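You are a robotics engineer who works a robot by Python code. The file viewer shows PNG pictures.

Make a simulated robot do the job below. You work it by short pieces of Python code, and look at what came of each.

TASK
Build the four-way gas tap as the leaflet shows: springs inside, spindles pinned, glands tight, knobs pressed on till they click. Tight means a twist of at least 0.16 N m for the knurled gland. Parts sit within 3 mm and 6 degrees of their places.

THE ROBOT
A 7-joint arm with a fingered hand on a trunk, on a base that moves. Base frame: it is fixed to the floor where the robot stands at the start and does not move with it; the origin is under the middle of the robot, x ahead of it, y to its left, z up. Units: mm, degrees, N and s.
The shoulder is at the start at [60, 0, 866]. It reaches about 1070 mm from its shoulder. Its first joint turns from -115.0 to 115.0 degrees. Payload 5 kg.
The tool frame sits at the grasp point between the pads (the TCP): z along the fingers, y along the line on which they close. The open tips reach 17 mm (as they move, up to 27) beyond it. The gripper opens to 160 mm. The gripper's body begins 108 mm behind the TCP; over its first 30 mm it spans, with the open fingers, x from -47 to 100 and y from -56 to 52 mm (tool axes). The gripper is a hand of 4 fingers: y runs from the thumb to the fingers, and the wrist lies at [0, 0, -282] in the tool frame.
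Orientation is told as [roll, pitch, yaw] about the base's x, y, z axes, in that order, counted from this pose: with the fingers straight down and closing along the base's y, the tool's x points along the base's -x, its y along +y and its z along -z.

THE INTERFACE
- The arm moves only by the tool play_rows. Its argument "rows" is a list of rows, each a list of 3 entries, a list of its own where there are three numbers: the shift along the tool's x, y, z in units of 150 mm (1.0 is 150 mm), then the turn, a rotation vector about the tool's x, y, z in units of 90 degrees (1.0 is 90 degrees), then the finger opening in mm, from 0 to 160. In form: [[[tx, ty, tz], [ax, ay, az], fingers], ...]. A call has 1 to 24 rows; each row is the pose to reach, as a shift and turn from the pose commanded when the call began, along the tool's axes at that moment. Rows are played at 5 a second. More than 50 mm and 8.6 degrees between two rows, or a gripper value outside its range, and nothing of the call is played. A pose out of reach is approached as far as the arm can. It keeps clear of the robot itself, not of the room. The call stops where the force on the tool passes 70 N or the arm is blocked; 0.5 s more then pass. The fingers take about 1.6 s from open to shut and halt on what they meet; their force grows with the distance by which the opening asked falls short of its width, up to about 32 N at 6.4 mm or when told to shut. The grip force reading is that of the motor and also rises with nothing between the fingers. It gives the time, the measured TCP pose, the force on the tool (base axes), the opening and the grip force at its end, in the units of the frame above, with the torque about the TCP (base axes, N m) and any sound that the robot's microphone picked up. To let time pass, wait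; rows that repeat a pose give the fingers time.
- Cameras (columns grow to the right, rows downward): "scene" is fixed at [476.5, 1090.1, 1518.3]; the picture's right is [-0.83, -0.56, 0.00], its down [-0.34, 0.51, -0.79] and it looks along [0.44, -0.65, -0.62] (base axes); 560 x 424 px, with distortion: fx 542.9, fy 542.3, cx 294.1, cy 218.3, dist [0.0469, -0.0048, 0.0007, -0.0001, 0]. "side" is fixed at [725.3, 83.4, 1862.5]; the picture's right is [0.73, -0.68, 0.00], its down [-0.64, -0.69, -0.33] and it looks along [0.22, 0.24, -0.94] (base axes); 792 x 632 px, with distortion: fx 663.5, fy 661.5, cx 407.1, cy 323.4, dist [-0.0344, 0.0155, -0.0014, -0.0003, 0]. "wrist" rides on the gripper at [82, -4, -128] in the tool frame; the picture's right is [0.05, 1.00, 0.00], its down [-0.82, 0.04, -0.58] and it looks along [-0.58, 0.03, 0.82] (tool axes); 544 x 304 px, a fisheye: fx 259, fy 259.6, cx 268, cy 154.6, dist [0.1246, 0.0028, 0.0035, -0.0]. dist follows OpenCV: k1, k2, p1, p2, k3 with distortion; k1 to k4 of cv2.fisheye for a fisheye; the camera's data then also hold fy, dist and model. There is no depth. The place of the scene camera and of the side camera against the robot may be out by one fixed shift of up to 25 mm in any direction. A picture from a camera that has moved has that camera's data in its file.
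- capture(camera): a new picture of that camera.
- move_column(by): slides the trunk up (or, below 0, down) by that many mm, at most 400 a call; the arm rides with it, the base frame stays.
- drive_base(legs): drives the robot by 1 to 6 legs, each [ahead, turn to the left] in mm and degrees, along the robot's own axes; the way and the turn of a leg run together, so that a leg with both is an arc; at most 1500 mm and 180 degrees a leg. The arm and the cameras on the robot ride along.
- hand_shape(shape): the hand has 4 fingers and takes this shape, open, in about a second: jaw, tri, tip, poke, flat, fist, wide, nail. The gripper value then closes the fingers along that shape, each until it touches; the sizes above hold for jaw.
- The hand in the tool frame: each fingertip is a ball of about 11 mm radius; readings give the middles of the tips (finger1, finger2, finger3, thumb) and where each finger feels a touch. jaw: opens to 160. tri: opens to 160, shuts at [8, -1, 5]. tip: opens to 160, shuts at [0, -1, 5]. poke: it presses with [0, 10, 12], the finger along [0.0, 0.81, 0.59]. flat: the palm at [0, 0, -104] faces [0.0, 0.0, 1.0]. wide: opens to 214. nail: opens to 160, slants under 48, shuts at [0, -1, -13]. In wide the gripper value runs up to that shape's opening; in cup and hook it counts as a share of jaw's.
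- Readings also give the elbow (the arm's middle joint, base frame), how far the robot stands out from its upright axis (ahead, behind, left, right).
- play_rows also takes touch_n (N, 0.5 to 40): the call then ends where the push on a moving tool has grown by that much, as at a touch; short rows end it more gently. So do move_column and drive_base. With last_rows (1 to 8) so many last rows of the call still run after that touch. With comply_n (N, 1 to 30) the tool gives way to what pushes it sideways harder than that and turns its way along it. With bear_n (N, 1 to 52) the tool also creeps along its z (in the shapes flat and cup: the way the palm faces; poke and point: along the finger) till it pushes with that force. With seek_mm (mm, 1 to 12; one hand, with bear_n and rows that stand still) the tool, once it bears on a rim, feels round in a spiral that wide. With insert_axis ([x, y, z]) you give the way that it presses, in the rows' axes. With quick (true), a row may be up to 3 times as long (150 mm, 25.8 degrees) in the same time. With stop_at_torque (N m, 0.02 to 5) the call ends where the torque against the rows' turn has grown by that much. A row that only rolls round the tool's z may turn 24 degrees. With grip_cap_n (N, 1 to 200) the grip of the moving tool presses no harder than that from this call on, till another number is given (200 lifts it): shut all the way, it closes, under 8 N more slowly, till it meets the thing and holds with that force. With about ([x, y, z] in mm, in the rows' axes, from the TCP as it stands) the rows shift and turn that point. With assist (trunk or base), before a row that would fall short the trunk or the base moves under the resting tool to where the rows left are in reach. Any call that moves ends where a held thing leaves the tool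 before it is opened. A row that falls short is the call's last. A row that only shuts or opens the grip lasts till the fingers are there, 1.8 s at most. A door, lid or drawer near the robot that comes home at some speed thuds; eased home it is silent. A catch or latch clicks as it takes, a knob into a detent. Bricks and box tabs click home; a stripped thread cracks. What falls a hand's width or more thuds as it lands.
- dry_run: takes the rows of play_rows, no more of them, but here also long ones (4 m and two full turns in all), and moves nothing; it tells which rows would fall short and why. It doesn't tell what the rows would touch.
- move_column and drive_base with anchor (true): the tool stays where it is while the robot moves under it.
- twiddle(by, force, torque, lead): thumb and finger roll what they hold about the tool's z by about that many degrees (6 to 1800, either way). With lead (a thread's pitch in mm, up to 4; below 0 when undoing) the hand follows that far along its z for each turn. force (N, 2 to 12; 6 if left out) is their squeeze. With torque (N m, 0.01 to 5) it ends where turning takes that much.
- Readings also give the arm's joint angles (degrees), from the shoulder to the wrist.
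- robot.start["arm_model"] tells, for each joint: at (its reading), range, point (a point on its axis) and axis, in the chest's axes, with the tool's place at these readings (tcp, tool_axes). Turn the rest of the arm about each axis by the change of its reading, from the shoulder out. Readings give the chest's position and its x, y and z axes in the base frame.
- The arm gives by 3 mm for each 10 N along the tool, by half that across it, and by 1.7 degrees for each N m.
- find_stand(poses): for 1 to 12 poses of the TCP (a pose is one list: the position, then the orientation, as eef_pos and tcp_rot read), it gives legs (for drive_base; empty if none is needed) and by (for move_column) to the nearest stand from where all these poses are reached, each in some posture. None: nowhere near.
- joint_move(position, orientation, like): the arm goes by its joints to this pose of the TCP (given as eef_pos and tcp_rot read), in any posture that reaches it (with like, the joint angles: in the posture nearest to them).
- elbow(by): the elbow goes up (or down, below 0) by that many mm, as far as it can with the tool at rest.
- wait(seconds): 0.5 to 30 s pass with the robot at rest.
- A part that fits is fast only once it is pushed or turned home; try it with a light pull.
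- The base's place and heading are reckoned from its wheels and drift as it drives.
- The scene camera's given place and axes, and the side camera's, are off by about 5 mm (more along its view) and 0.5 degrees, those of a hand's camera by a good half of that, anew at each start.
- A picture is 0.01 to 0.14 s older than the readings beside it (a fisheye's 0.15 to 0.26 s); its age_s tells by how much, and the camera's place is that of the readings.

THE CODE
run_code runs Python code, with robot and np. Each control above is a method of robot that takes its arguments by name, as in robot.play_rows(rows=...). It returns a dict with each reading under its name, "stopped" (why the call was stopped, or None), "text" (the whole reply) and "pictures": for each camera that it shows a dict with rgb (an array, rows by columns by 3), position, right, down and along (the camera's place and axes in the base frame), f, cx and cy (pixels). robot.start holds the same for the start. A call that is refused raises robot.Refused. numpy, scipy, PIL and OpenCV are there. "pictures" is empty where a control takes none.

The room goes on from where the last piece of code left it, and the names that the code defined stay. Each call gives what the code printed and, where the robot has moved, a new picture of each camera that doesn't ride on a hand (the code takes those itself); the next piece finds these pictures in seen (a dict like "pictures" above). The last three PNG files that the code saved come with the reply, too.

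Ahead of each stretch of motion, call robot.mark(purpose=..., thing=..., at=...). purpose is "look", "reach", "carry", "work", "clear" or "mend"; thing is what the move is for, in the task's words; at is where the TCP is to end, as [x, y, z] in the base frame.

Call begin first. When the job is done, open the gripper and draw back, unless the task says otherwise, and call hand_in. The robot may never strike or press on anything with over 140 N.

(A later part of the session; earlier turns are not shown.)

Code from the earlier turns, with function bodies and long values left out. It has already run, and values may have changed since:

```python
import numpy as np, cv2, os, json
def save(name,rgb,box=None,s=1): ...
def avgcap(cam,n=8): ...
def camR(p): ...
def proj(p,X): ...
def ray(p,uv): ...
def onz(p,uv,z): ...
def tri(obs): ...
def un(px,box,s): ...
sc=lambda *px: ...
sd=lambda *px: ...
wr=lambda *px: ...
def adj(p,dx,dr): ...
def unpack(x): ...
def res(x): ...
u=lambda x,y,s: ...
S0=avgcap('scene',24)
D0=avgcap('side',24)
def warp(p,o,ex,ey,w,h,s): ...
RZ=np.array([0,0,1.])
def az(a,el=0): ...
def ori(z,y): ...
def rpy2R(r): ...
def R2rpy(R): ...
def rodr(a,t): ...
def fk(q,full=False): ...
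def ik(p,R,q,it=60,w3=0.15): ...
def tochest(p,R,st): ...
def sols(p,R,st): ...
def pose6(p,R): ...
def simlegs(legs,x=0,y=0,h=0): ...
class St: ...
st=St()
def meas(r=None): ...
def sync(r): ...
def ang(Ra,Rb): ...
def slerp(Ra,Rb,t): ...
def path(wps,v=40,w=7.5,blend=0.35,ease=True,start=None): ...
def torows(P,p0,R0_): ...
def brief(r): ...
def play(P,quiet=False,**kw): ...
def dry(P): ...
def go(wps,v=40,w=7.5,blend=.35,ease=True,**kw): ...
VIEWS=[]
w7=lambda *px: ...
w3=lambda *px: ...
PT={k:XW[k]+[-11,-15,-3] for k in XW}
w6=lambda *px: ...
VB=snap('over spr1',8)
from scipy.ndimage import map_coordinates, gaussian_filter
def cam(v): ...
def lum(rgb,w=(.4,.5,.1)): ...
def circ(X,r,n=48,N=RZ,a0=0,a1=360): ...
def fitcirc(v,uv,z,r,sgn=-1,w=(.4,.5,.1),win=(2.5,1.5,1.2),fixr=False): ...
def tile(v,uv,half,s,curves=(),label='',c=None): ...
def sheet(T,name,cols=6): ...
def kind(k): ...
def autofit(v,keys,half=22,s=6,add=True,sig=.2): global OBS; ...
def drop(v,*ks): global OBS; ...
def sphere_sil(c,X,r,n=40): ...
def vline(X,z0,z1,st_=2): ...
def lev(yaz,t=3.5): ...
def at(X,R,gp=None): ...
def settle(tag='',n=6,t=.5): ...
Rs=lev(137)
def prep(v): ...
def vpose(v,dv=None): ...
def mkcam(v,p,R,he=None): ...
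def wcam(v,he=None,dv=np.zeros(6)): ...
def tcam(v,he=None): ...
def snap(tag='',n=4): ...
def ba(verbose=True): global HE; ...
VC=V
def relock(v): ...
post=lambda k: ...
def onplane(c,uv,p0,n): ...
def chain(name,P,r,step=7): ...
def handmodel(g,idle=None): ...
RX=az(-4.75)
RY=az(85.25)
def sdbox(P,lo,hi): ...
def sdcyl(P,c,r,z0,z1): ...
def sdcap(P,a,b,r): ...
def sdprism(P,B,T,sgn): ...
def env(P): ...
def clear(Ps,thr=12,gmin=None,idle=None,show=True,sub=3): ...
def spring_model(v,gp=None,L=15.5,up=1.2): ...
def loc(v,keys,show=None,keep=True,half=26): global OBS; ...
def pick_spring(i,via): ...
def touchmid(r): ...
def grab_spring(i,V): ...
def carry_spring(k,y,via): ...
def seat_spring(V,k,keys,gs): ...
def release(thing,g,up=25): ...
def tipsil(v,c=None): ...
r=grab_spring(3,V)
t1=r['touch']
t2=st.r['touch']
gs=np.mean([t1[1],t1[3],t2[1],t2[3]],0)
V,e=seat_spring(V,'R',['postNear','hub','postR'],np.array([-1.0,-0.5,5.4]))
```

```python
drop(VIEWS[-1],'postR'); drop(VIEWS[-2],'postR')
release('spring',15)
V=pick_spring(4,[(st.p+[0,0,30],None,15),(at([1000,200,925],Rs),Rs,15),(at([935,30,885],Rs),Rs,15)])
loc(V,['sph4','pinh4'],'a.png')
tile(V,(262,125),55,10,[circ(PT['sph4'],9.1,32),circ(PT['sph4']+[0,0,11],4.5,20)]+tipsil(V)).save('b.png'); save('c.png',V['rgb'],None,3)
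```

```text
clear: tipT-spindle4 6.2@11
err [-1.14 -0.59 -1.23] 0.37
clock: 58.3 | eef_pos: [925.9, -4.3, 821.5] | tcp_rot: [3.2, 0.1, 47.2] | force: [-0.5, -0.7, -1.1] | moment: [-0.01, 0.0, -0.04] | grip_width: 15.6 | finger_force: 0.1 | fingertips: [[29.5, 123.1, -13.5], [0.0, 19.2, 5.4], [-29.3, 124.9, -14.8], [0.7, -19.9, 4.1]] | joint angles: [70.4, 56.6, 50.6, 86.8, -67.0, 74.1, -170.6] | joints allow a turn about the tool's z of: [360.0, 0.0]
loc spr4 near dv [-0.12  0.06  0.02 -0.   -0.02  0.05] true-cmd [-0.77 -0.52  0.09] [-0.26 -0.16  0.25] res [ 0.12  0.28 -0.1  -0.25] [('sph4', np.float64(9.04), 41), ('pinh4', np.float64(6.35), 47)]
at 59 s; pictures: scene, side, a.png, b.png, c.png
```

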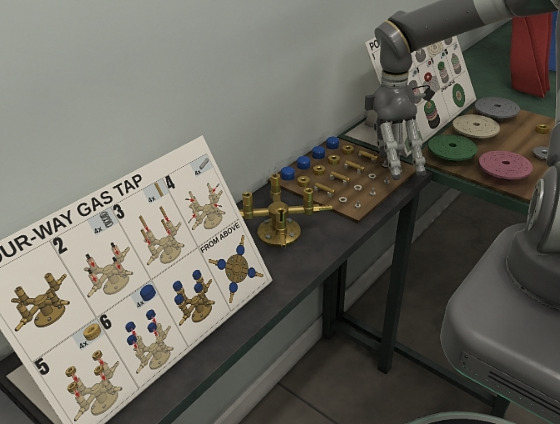

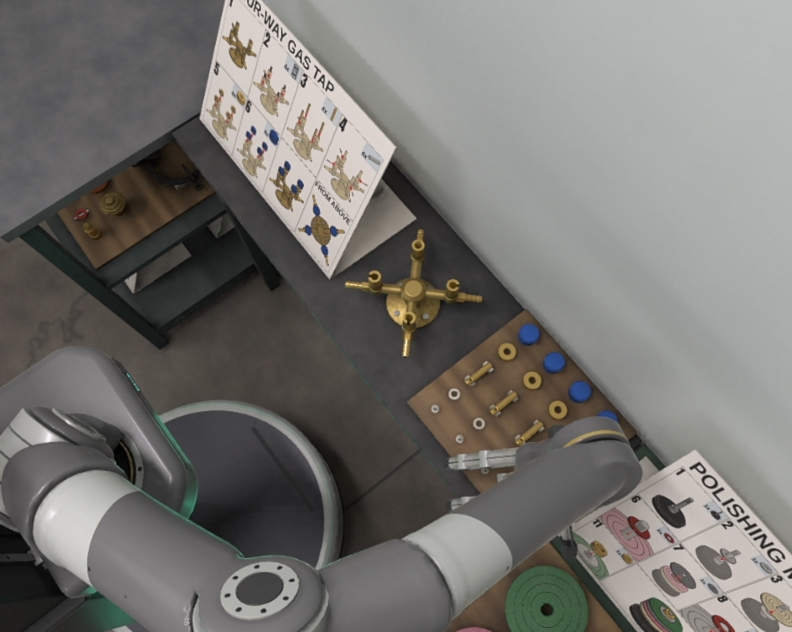

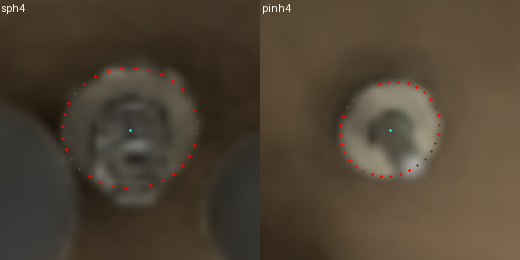

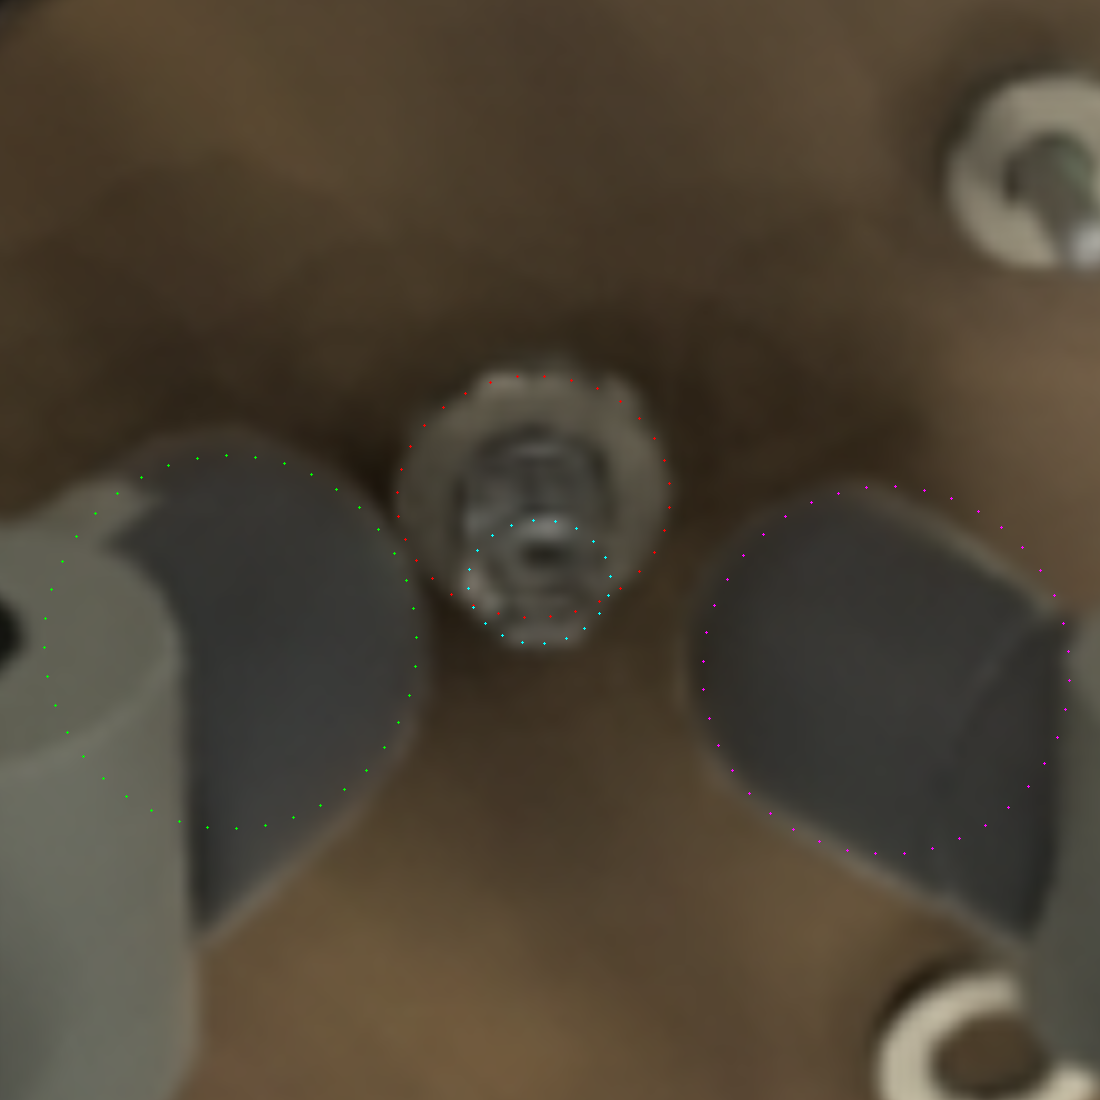

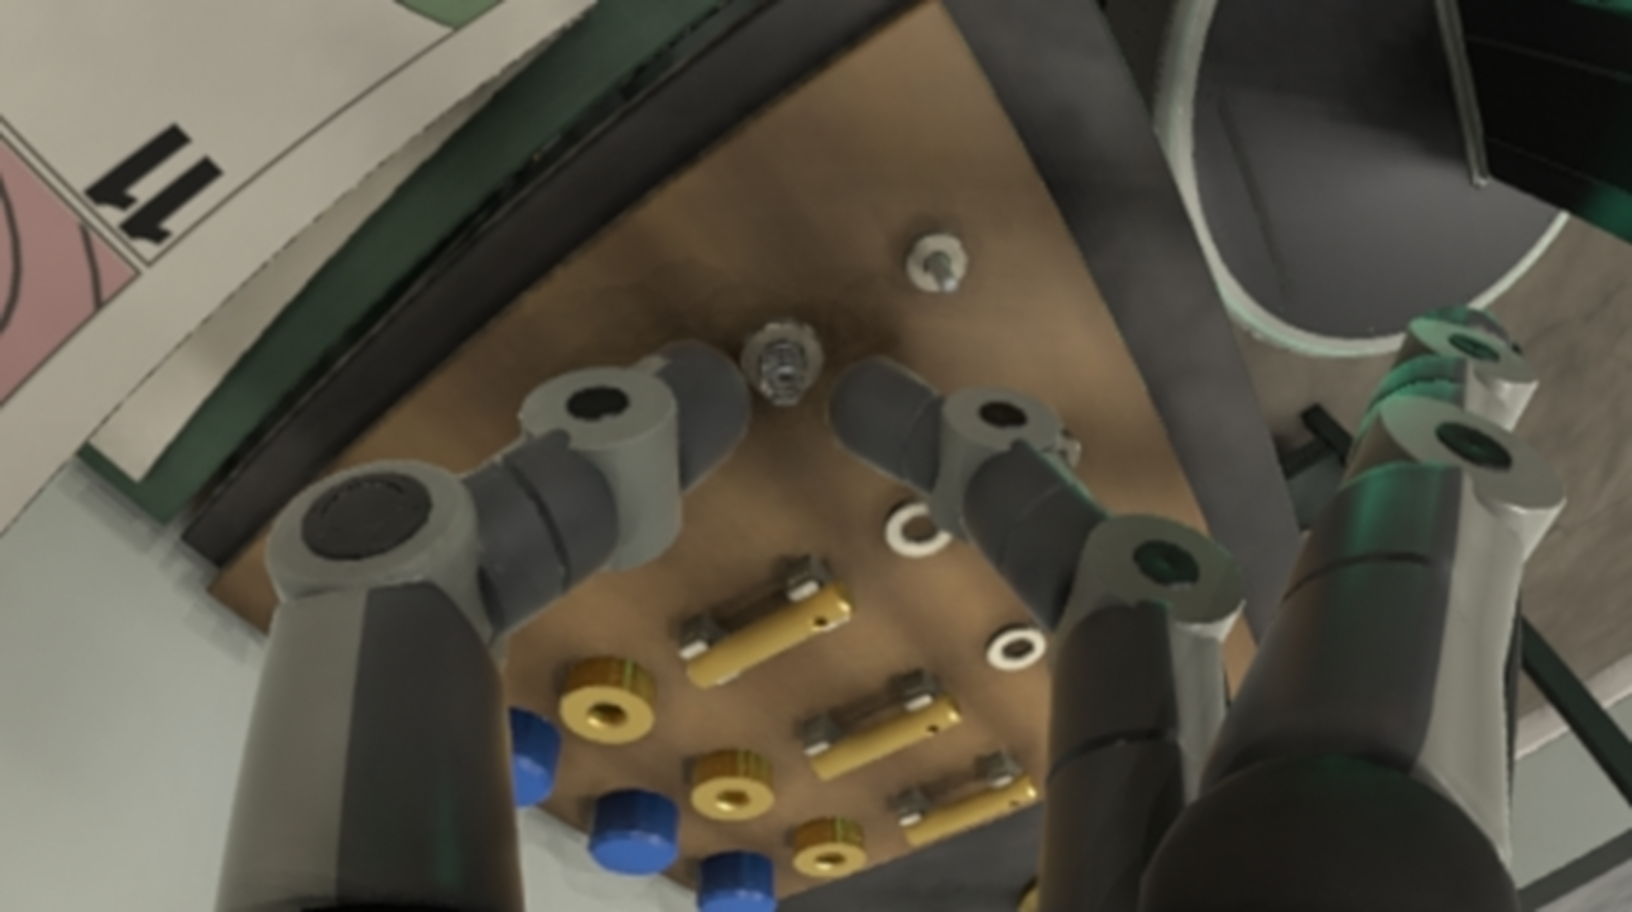

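```python
VE=V; loc(V,['sph4','pinh4','gl3','gl2','gl1','sph2'],'c.png')
r=grab_spring(4,V); t1=r['touch']
V=carry_spring('N',137,[(at([935,130,915],Rs),Rs,0)])
t2=st.r['touch']; gs=np.mean([t1[1],t1[3],t2[1],t2[3]],0); print(gs)
save('b.png',V['rgb'],None,3)
tile(V,(262,125),45,12,[circ(post('N'),10,32),circ(post('N')-[0,0,1],5.8,32)]+spring_model(V,gs,14,0)).save('a.png')
```

```text
loc spr4 near dv [-0.03 -0.   -0.36 -0.04  0.25 -0.14] true-cmd [-0.68 -0.59 -0.3 ] [-0.3   0.11  0.06] res [ 0.22  0.66 -0.11 -0.15 -0.06 -0.05 -0.16 -0.07 -0.1  -0.22  0.64  0.14] [('sph4', np.float64(9.02), 41), ('pinh4', np.float64(6.34), 47), ('gl3', np.float64(14.42), 48), ('gl2', np.float64(14.48), 48), ('gl1', np.float64(14.47), 46), ('sph2', np.float64(9.2), 48)]
err [-0.14 -0.39 -0.33] 0.32
clock: 61.3 | eef_pos: [926.9, -4.1, 810.5] | tcp_rot: [3.8, 0.0, 47.1] | force: [-0.4, -0.1, 0.4] | mean force: [0.09, 0.0, 0.22] | moment: [-0.02, 0.01, 0.01] | grip_width: 7.3 | finger_force: 6.1 | fingertips: [[30.5, 111.3, -3.8], [-0.1, 11.5, 6.4], [-29.6, 113.0, -5.1], [0.4, -15.8, 3.4]] | touch: [-, [0.1, 4.2, 5.2], -, [0.0, -5.2, 5.8]] | joint angles: [69.8, 57.7, 49.9, 86.4, -67.0, 73.7, -170.4] | joints allow a turn about the tool's z of: [360.0, 0.0]
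clear: 
err [-0.7   0.19  1.09] 0.22
clock: 64.2 | eef_pos: [956.6, 303.3, 914.7] | tcp_rot: [3.5, -0.2, 47.1] | force: [-0.5, 0.7, 0.4] | moment: [0.01, -0.01, 0.03] | grip_width: 7.3 | finger_force: 6.5 | fingertips: [[30.1, 102.7, 1.7], [-0.1, 11.5, 6.4], [-29.7, 99.0, 2.8], [0.4, -15.8, 3.4]] | touch: [-, [0.0, 4.1, 4.7], -, [0.0, -5.2, 4.8]] | joint angles: [57.9, 39.1, 64.1, 109.6, -57.3, 70.7, -138.1] | joints allow a turn about the tool's z of: [340.0, -40.0]
clock: 64.7 | eef_pos: [956.9, 303.2, 914.7] | tcp_rot: [3.4, -0.3, 47.1] | force: [-0.3, -0.4, 0.2] | mean force: [0.06, 0.1, -0.12] | moment: [0.01, -0.01, -0.04] | grip_width: 7.3 | finger_force: 5.8 | fingertips: [[30.1, 102.7, 1.7], [-0.1, 11.5, 6.4], [-29.7, 99.0, 2.8], [0.4, -15.8, 3.4]] | touch: [-, [0.1, 4.0, 4.5], -, [-0.7, -5.0, 3.1]] | joint angles: [58.0, 39.1, 64.2, 109.6, -57.3, 70.7, -138.2]
[-0.12 -0.5   4.65]
at 65 s; pictures: scene, side, c.png, b.png, a.png
```

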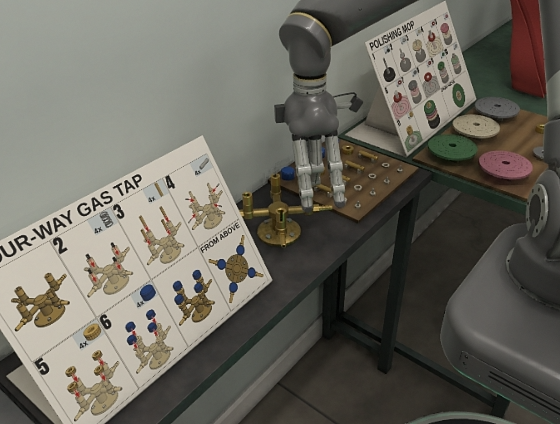

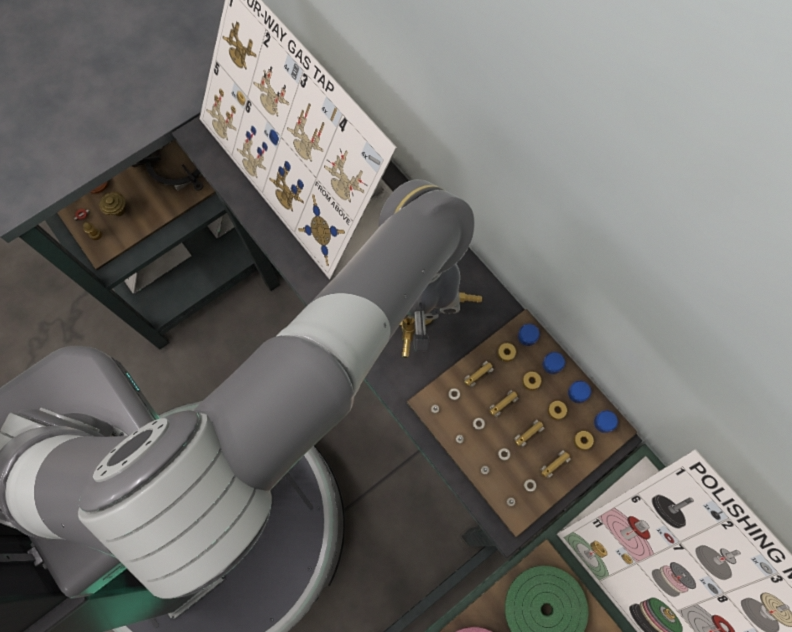

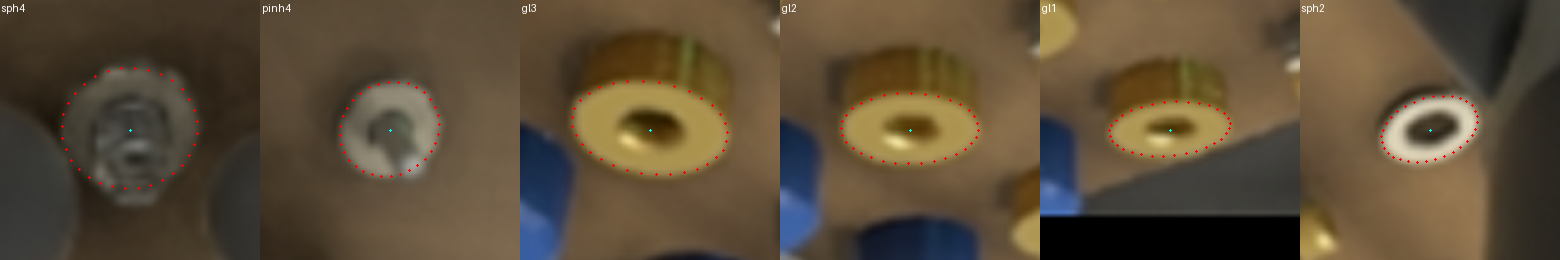

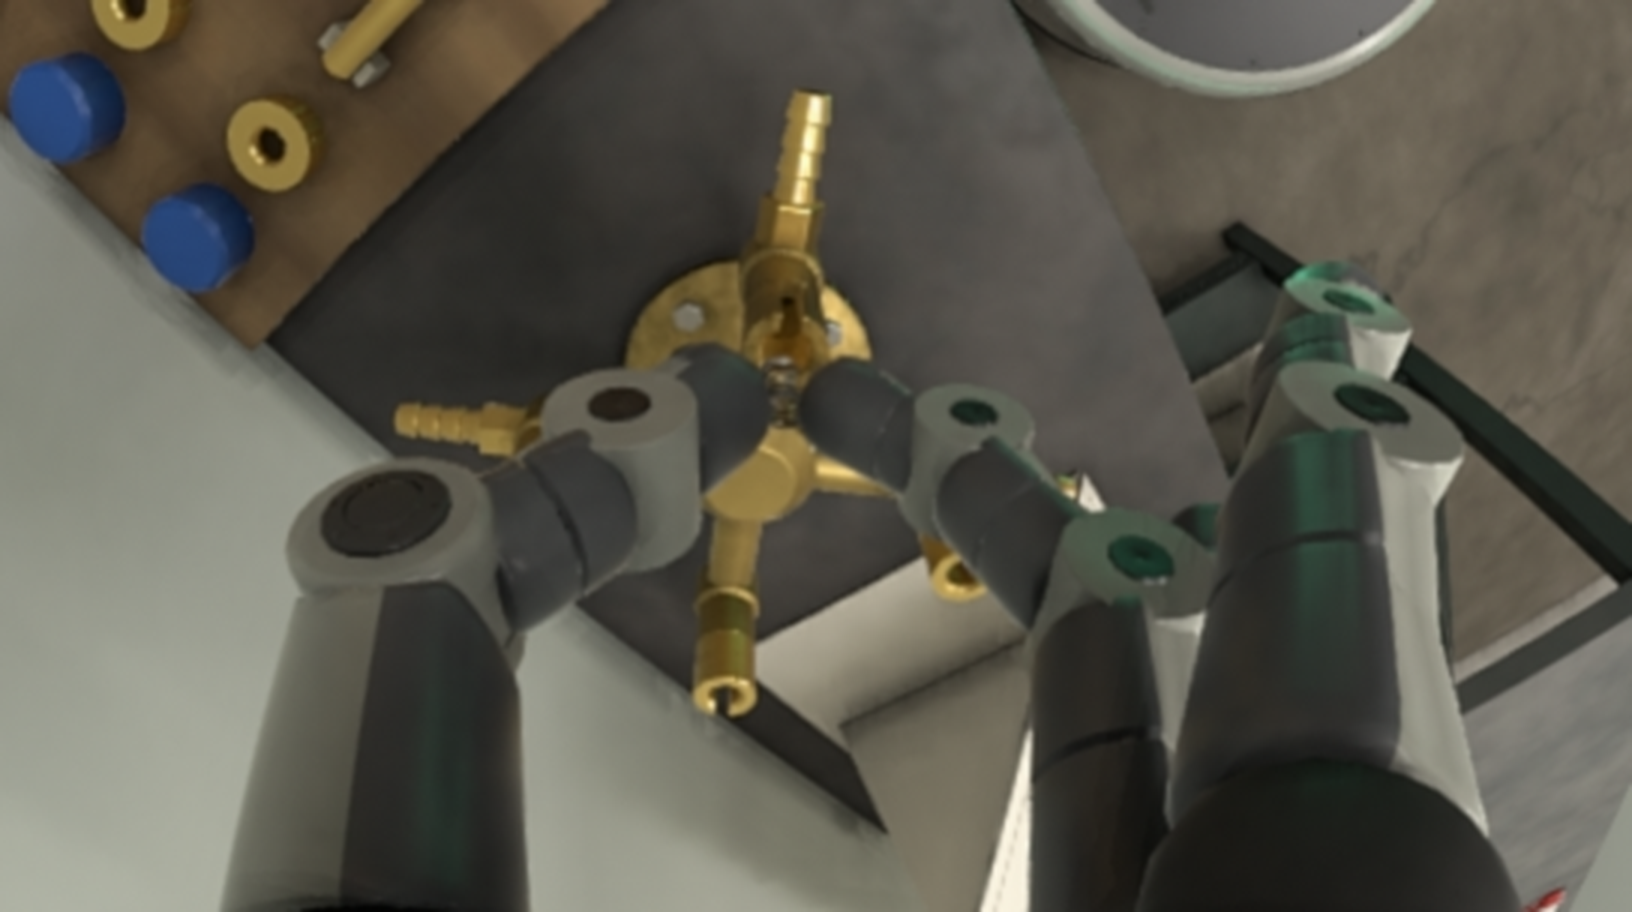

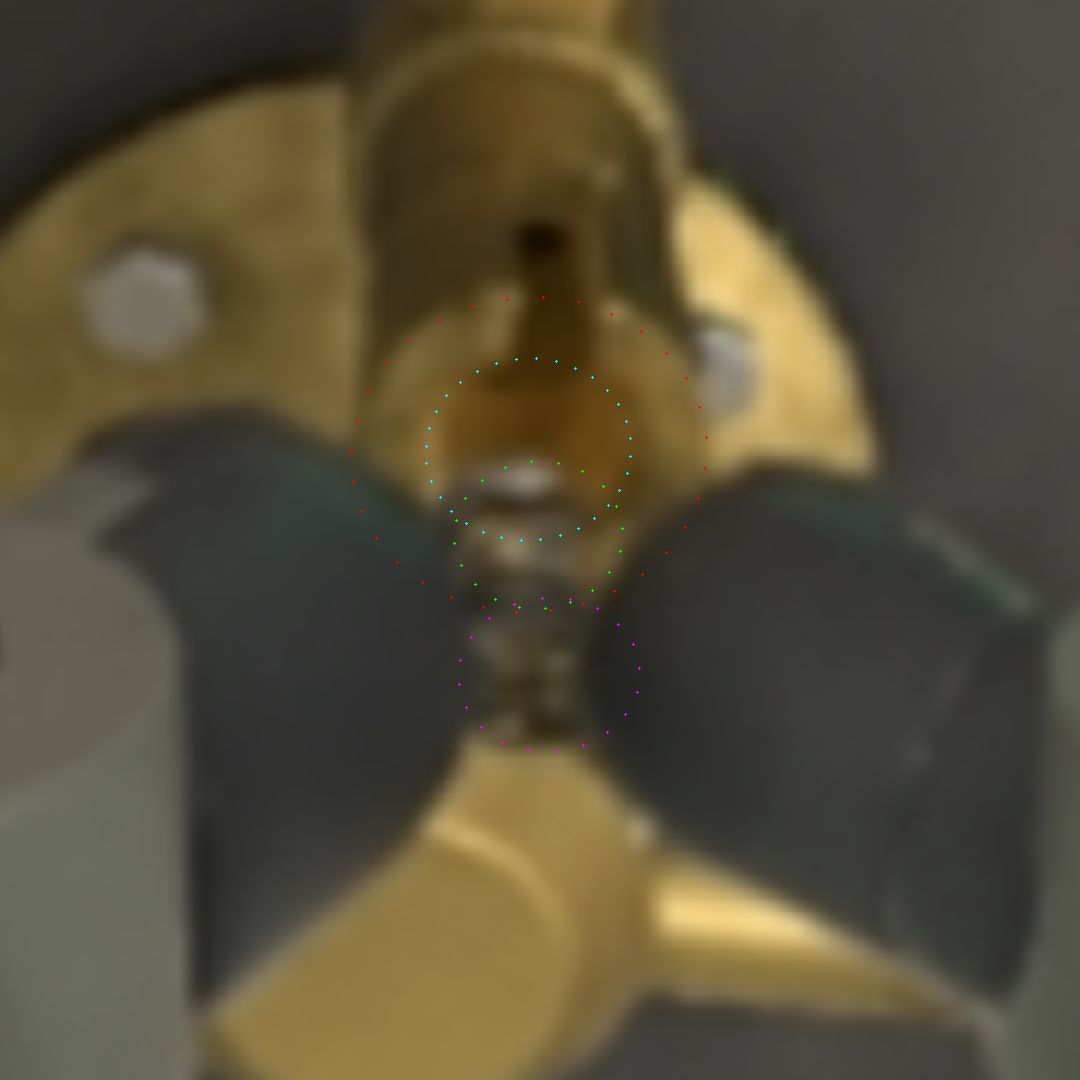

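```python
V,e=seat_spring(V,'N',['postFar','gl1','postL'],np.array([-0.1,-1.4,4.7]))
```

```text
loc spr over N dv [ 0.25 -0.34  0.61 -0.01 -0.01 -0.01] true-cmd [ 0.25 -0.14  1.94] [ 0.23 -0.24  0.08] res [-0.05 -0.02 -0.03  0.01  0.05  0.02] [('postFar', np.float64(10.25), 43), ('gl1', np.float64(14.44), 48), ('postL', np.float64(9.92), 29)]
lateral [-0.26  1.51 -2.58]
err [-1.19 -1.09  0.04] 0.32
clock: 66.2 | eef_pos: [956.1, 303.4, 901.5] | tcp_rot: [3.6, 0.0, 46.7] | force: [-0.3, 0.3, -0.4] | moment: [0.04, -0.01, -0.02] | grip_width: 7.3 | finger_force: 5.4 | fingertips: [[30.1, 102.7, 1.7], [-0.1, 11.5, 6.4], [-29.7, 99.0, 2.8], [0.1, -15.6, 2.7]] | touch: [-, [-0.3, 3.8, 4.6], -, [-1.0, -6.0, 3.8]] | joint angles: [57.1, 40.6, 63.4, 110.0, -58.9, 69.8, -136.1] | joints allow a turn about the tool's z of: [360.0, -40.0]
loc spr in N dv [ 0.14 -0.18  0.16 -0.01  0.   -0.02] true-cmd [ 0.39 -0.51  0.26] [ 0.1   0.11 -0.21] res [ 0.05  0.01 -0.01 -0.03 -0.05  0.02] [('postFar', np.float64(10.22), 44), ('gl1', np.float64(14.41), 48), ('postL', np.float64(10.12), 34)]
spring-post [ 0.38 -0.51 10.75] [0.35, 0.17, -0.04]
at 67 s; pictures: scene, side, c.png, a.png
```

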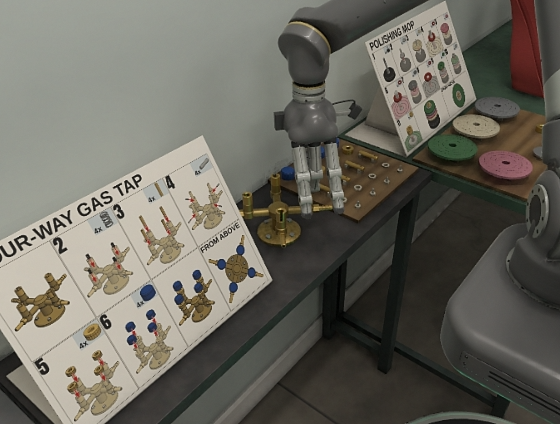

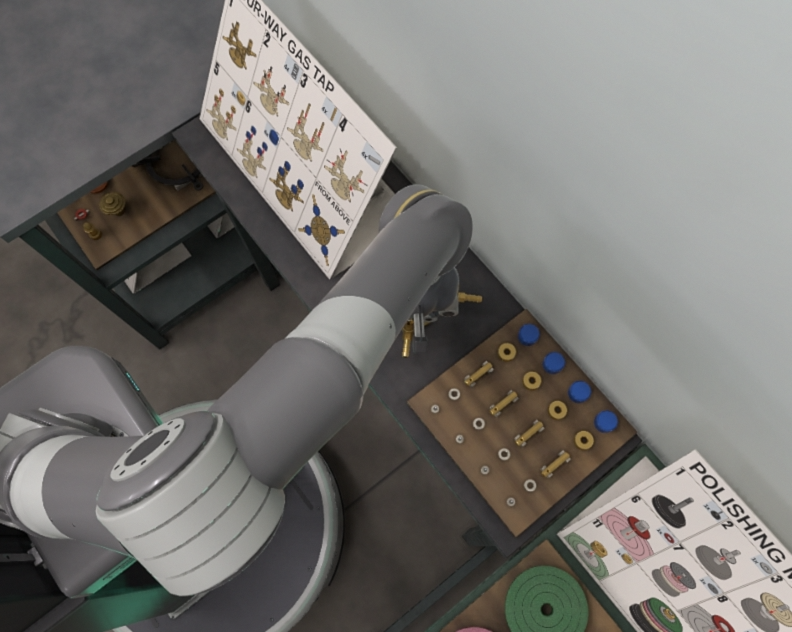

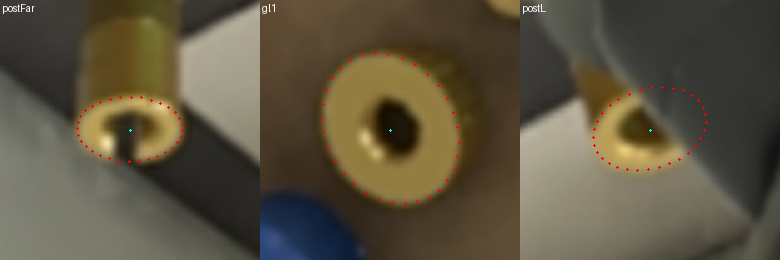

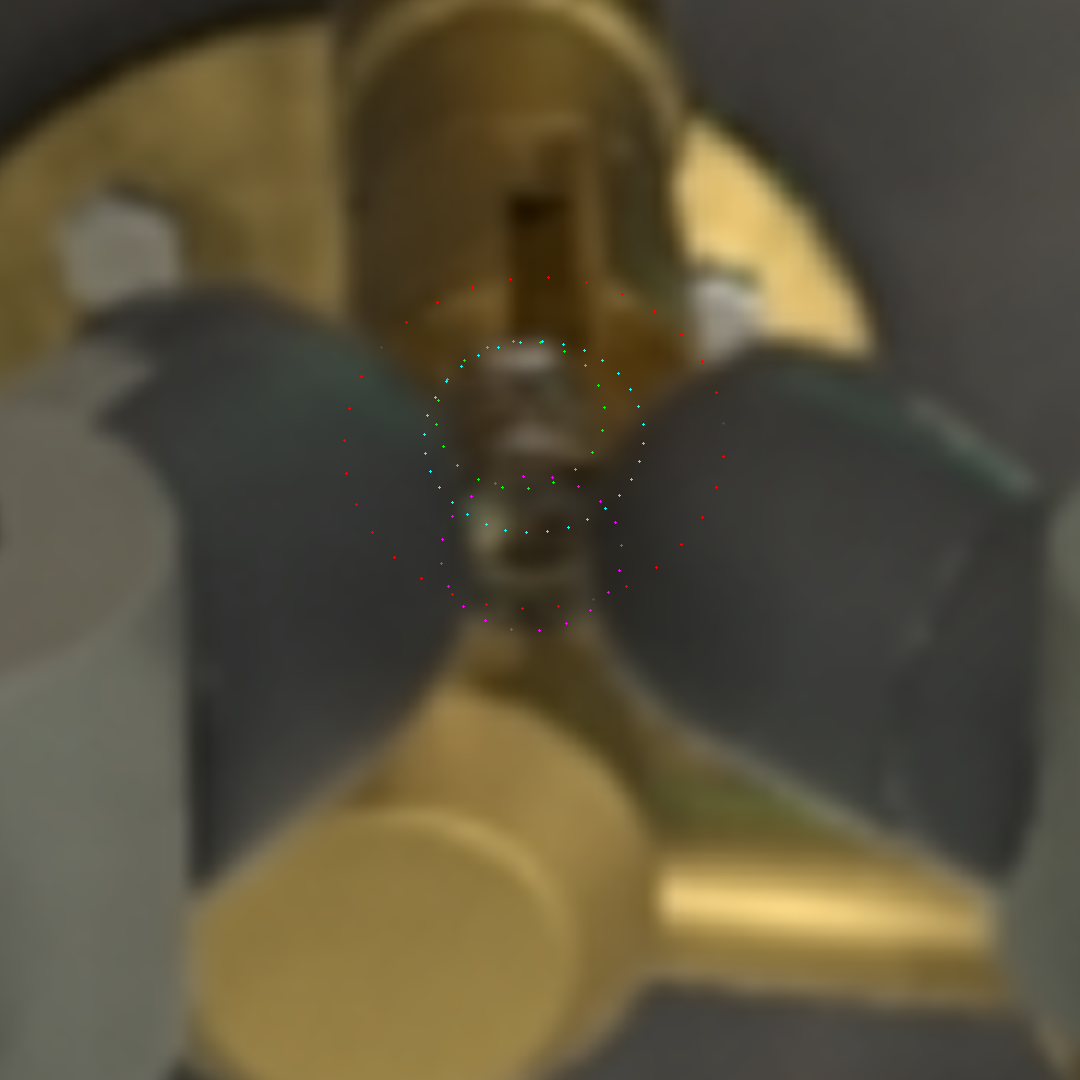

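```python
release('spring',20,40)
r=go([(st.p+[0,0,40],None,24)],v=20)
V=settle('after spr4',8); VF=V
loc(V,['postFar','gl1','postL','postNear','hub'],'c.png')
tile(V,proj(cam(V),post('N')-[0,0,10])[0],30,16,[circ(post('N'),10,32)]).save('a.png')
ba()
S=avgcap('scene',8); save('b.png',S['rgb'],(235,165,345,255),10)
```

```text
err [ 1.61 -0.29 -0.26] 0.22
clock: 69.4 | eef_pos: [958.9, 304.2, 941.2] | tcp_rot: [3.6, 0.0, 46.8] | force: [0.7, -0.1, -0.7] | moment: [-0.02, 0.0, 0.02] | grip_width: 24.3 | finger_force: 0.1 | fingertips: [[30.7, 125.0, -14.8], [-0.6, 22.5, 6.0], [-30.1, 125.3, -14.4], [-0.5, -23.7, 3.8]] | joint angles: [59.0, 37.2, 66.2, 108.1, -56.3, 74.4, -140.4] | joints allow a turn about the tool's z of: [340.0, -40.0]
loc after spr4 dv [-0.43 -0.29  0.89 -0.01  0.02 -0.06] true-cmd [ 1.18 -0.32  0.42] [ 0.06  0.12 -0.23] res [ 0.3  -0.14 -0.09 -0.13 -0.91  0.5  -0.03 -0.24  0.23  0.59] [('postFar', np.float64(10.38), 46), ('gl1', np.float64(14.44), 48), ('postL', np.float64(10.51), 31), ('postNear', np.float64(10.01), 37), ('hub', np.float64(14.47), 36)]
cost 42.69313414723735 n 191 HE [-1.38  2.6   0.29  0.1  -0.37 -0.12] +- [0.65 0.5  0.98 0.08 0.09 0.1 ]
bc1 [879.52 224.67 790.75] +- [0.59 0.73 1.22] []
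gl1 [1055.29  171.61  803.67] +- [0.58 0.63 1.09] []
knob1 [1102.77  168.14  810.2 ] +- [0.87 0.79 1.41] []
pinh1 [903.78 184.22 796.57] +- [0.53 0.61 1.13] []
postFar [1052.85  383.96  885.54] +- [0.51 0.59 1.02] []
postL [965.33 391.42 885.53] +- [0.49 0.55 1.01] [('after spr4', [-0.9, 0.5])]
postNear [957.97 303.96 885.59] +- [0.48 0.53 1.01] []
postR [1045.36  296.53  885.55] +- [0.51 0.57 1.02] []
sph1 [943.47 180.91 795.64] +- [0.54 0.59 1.06] []
spr in L true-cmd [-0.61 -0.16 -0.64] [-0.09 -0.12 -0.22] dv [-0.07  0.06  0.2  -0.02  0.01  0.03]
spr3 near true-cmd [ 0.48 -0.29 -0.77] [ 0.   -0.15 -0.23] dv [-0.91  0.06  0.05 -0.   -0.    0.03]
spr over R true-cmd [-0.84  0.84 -0.13] [ 0.04 -0.04  0.25] dv [ 0.79  0.35  0.56  0.01 -0.01 -0.03]
spr in R true-cmd [ 0.15 -0.13  0.17] [ 0.05 -0.02  0.31] dv [-0.02 -0.02  0.66  0.02 -0.01 -0.  ]
spr4 near true-cmd [-0.32 -0.46 -0.15] [-0.29 -0.12  0.17] dv [ 0.33  0.13 -0.21 -0.03  0.02 -0.03]
spr over N true-cmd [0.16 0.   1.52] [ 0.24 -0.25  0.09] dv [ 0.16 -0.2   0.19 -0.   -0.01 -0.  ]
spr in N true-cmd [ 0.27 -0.44 -0.11] [ 0.12  0.11 -0.19] dv [ 0.02 -0.1  -0.21  0.   -0.   -0.  ]
after spr4 true-cmd [ 1.12 -0.15 -0.09] [ 0.07  0.11 -0.21] dv [-0.49 -0.12  0.38  0.    0.02 -0.04]
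at 70 s; pictures: scene, side, c.png, a.png, b.png
```

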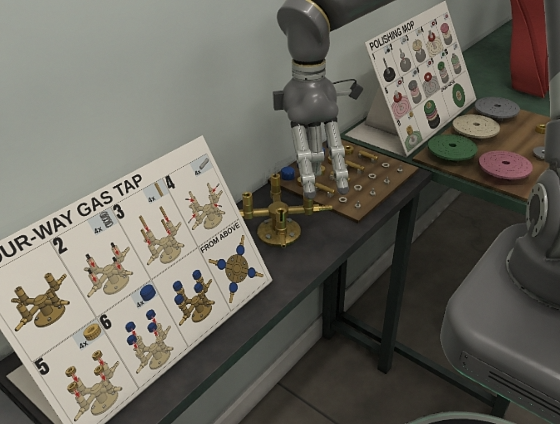

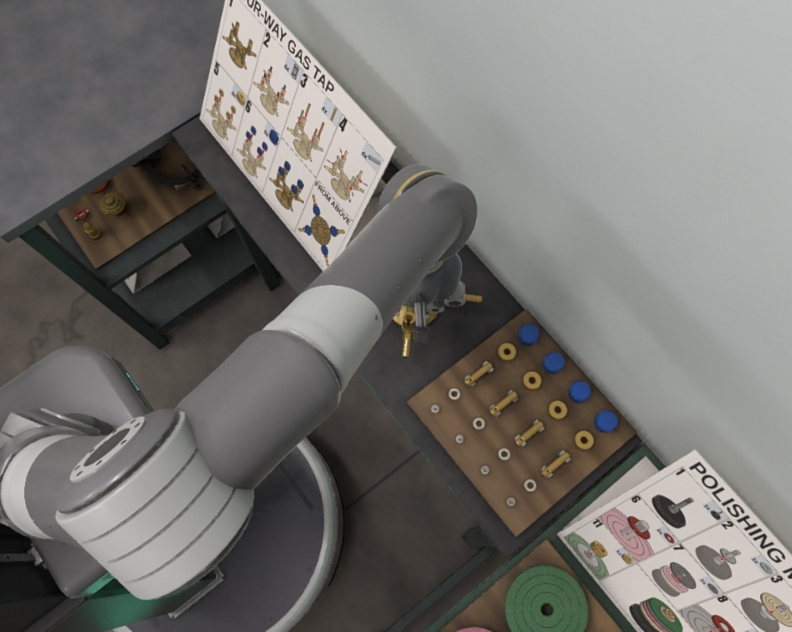

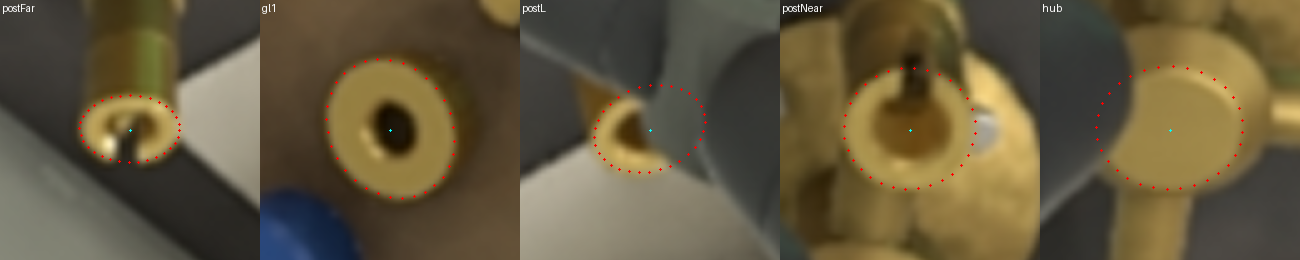

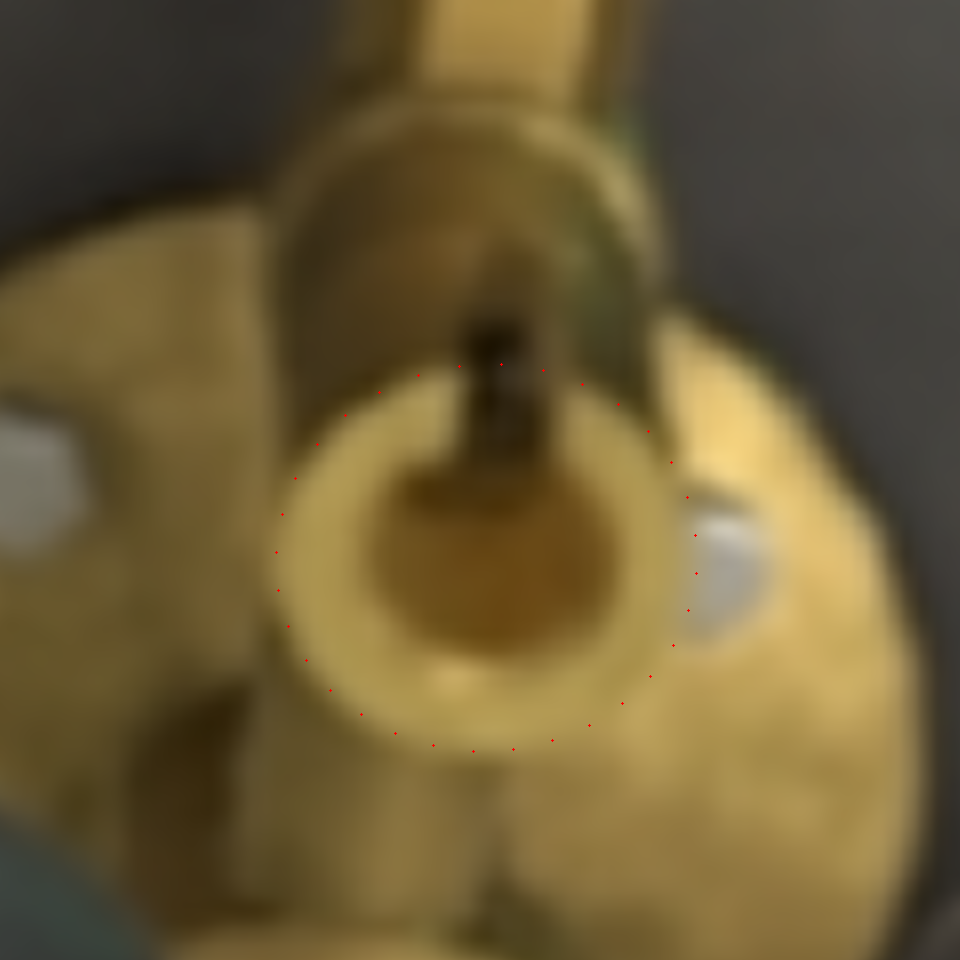

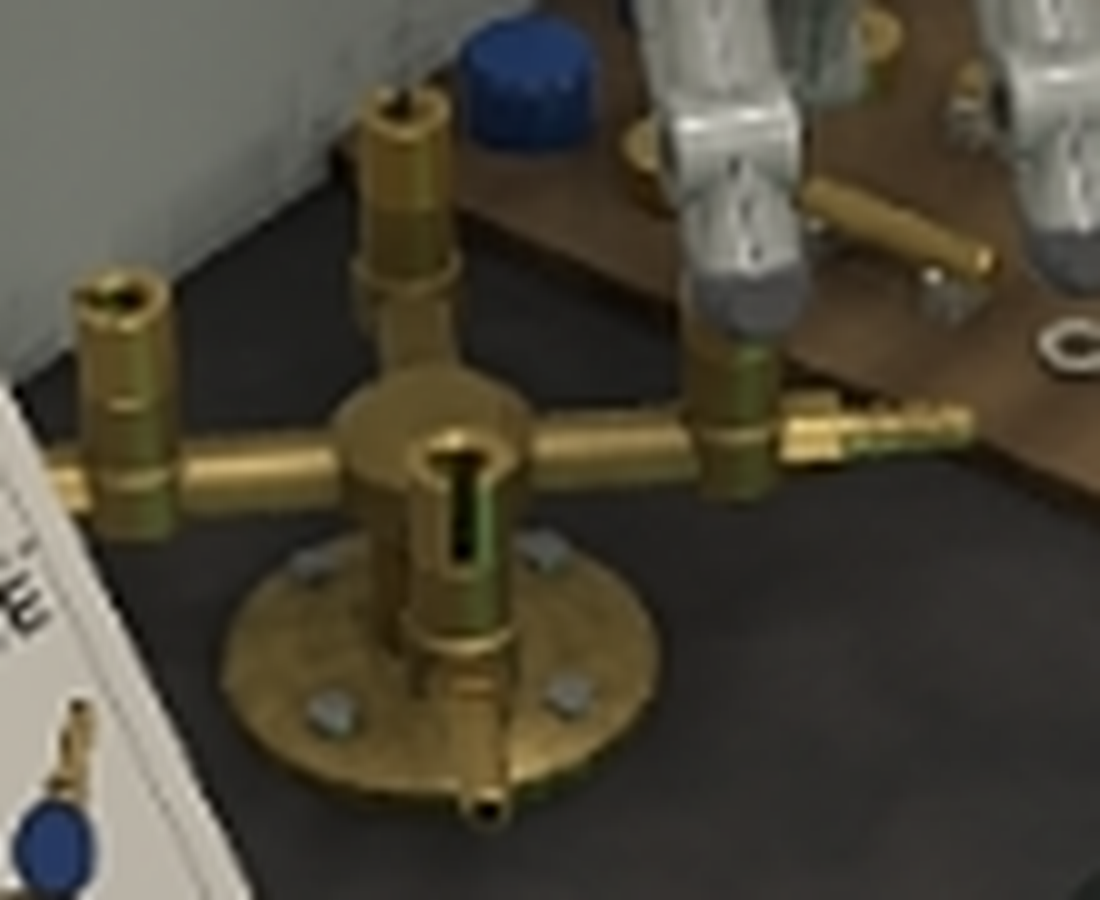

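```python
drop(VF,'postL','hub')
VN={v['tag']:v for v in VIEWS}
rowd=PT['sph1']-PT['sph4']; print('row az',np.degrees(np.arctan2(rowd[1],rowd[0])),'col',np.degrees(np.arctan2(*(PT['gl2']-PT['sph2'])[1::-1])),np.linalg.norm((PT['gl2']-PT['sph2'])[:2]))
def darkspot(v,uv,rad=3.2):
    I=lum(v['rgb']); c=np.array(uv,float)
    for it in range(4):
        xs,ys=np.meshgrid(np.arange(-rad,rad+.01,.25),np.arange(-rad,rad+.01,.25)); m=xs**2+ys**2<=rad**2
        val=map_coordinates(I,[c[1]+ys[m],c[0]+xs[m]],order=1); w=np.maximum(.5*(np.percentile(val,85)+val.min())-val,0)
        c=c+[(w*xs[m]).sum()/w.sum(),(w*ys[m]).sum()/w.sum()]
    return c
hs=[(VB,darkspot(VB,w3(537,194))),(VC,darkspot(VC,w3(473,245))),(VE,darkspot(VE,w3(934,728),2.2))]
X,e=tri([(cam(v),uv) for v,uv in hs]); print(X,e,(X-PT['sph2'])@RX,(X-PT['sph2'])@RY, X[2]-PT['bc1'][2])
def cyl_lines(c,A,B,r,n=12):
    a=(B-A)/np.linalg.norm(B-A); d=A-c['position']; d=d-a*(d@a); D=np.linalg.norm(d); d/=D; s=np.cross(a,d)
    out=[]
    for sg in(1,-1):
        o=sg*s*r*np.sqrt(1-(r/D)**2)-d*r*r/D; out+=[A+o+(B-A)*t for t in np.linspace(0,1,n)]
    return np.array(out)
def spin_curves(c,A,B,hole=None,r=5.5):
    a=(B-A)/np.linalg.norm(B-A); C=[cyl_lines(c,A,B,r),np.r_[circ(A,r,20,a),circ(B,r,20,a)]]
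    if hole is not None: C.append(circ(A+a*9.5+hole*r,2.2,12,hole))
    return C
def spindle(i,zc=None):
    s=PT[f'sph{i}']; A=s+RX*SP0; A[2]=PT['bc1'][2]+SPH; return A,A+RX*SPL
SP0=25.5; SPL=53; SPH=14
T=[]
for v,i in((VB,2),(VC,2),(VN['spr3 near'],4),(VE,3),(D0,2),(S0,2)):
    A,B=spindle(i); c=cam(v); sc_=1 if c['model']=='fisheye' else 2.2
    T.append(tile(v,proj(c,(A+B)/2)[0],42/sc_,6*sc_,spin_curves(c,A,B,RZ)))
sheet(T,'a.png',3)
```

```text
row az 85.24382877846925 col -4.770805461062001 112.23324297057265
[971.17 116.52 809.56] [array([0.33, 0.05]), array([-0.25, -0.2 ]), array([-0.1,  0.1])] 32.94072680616292 0.049762337906121244 18.809650037821143
at 70 s; pictures: a.png
```

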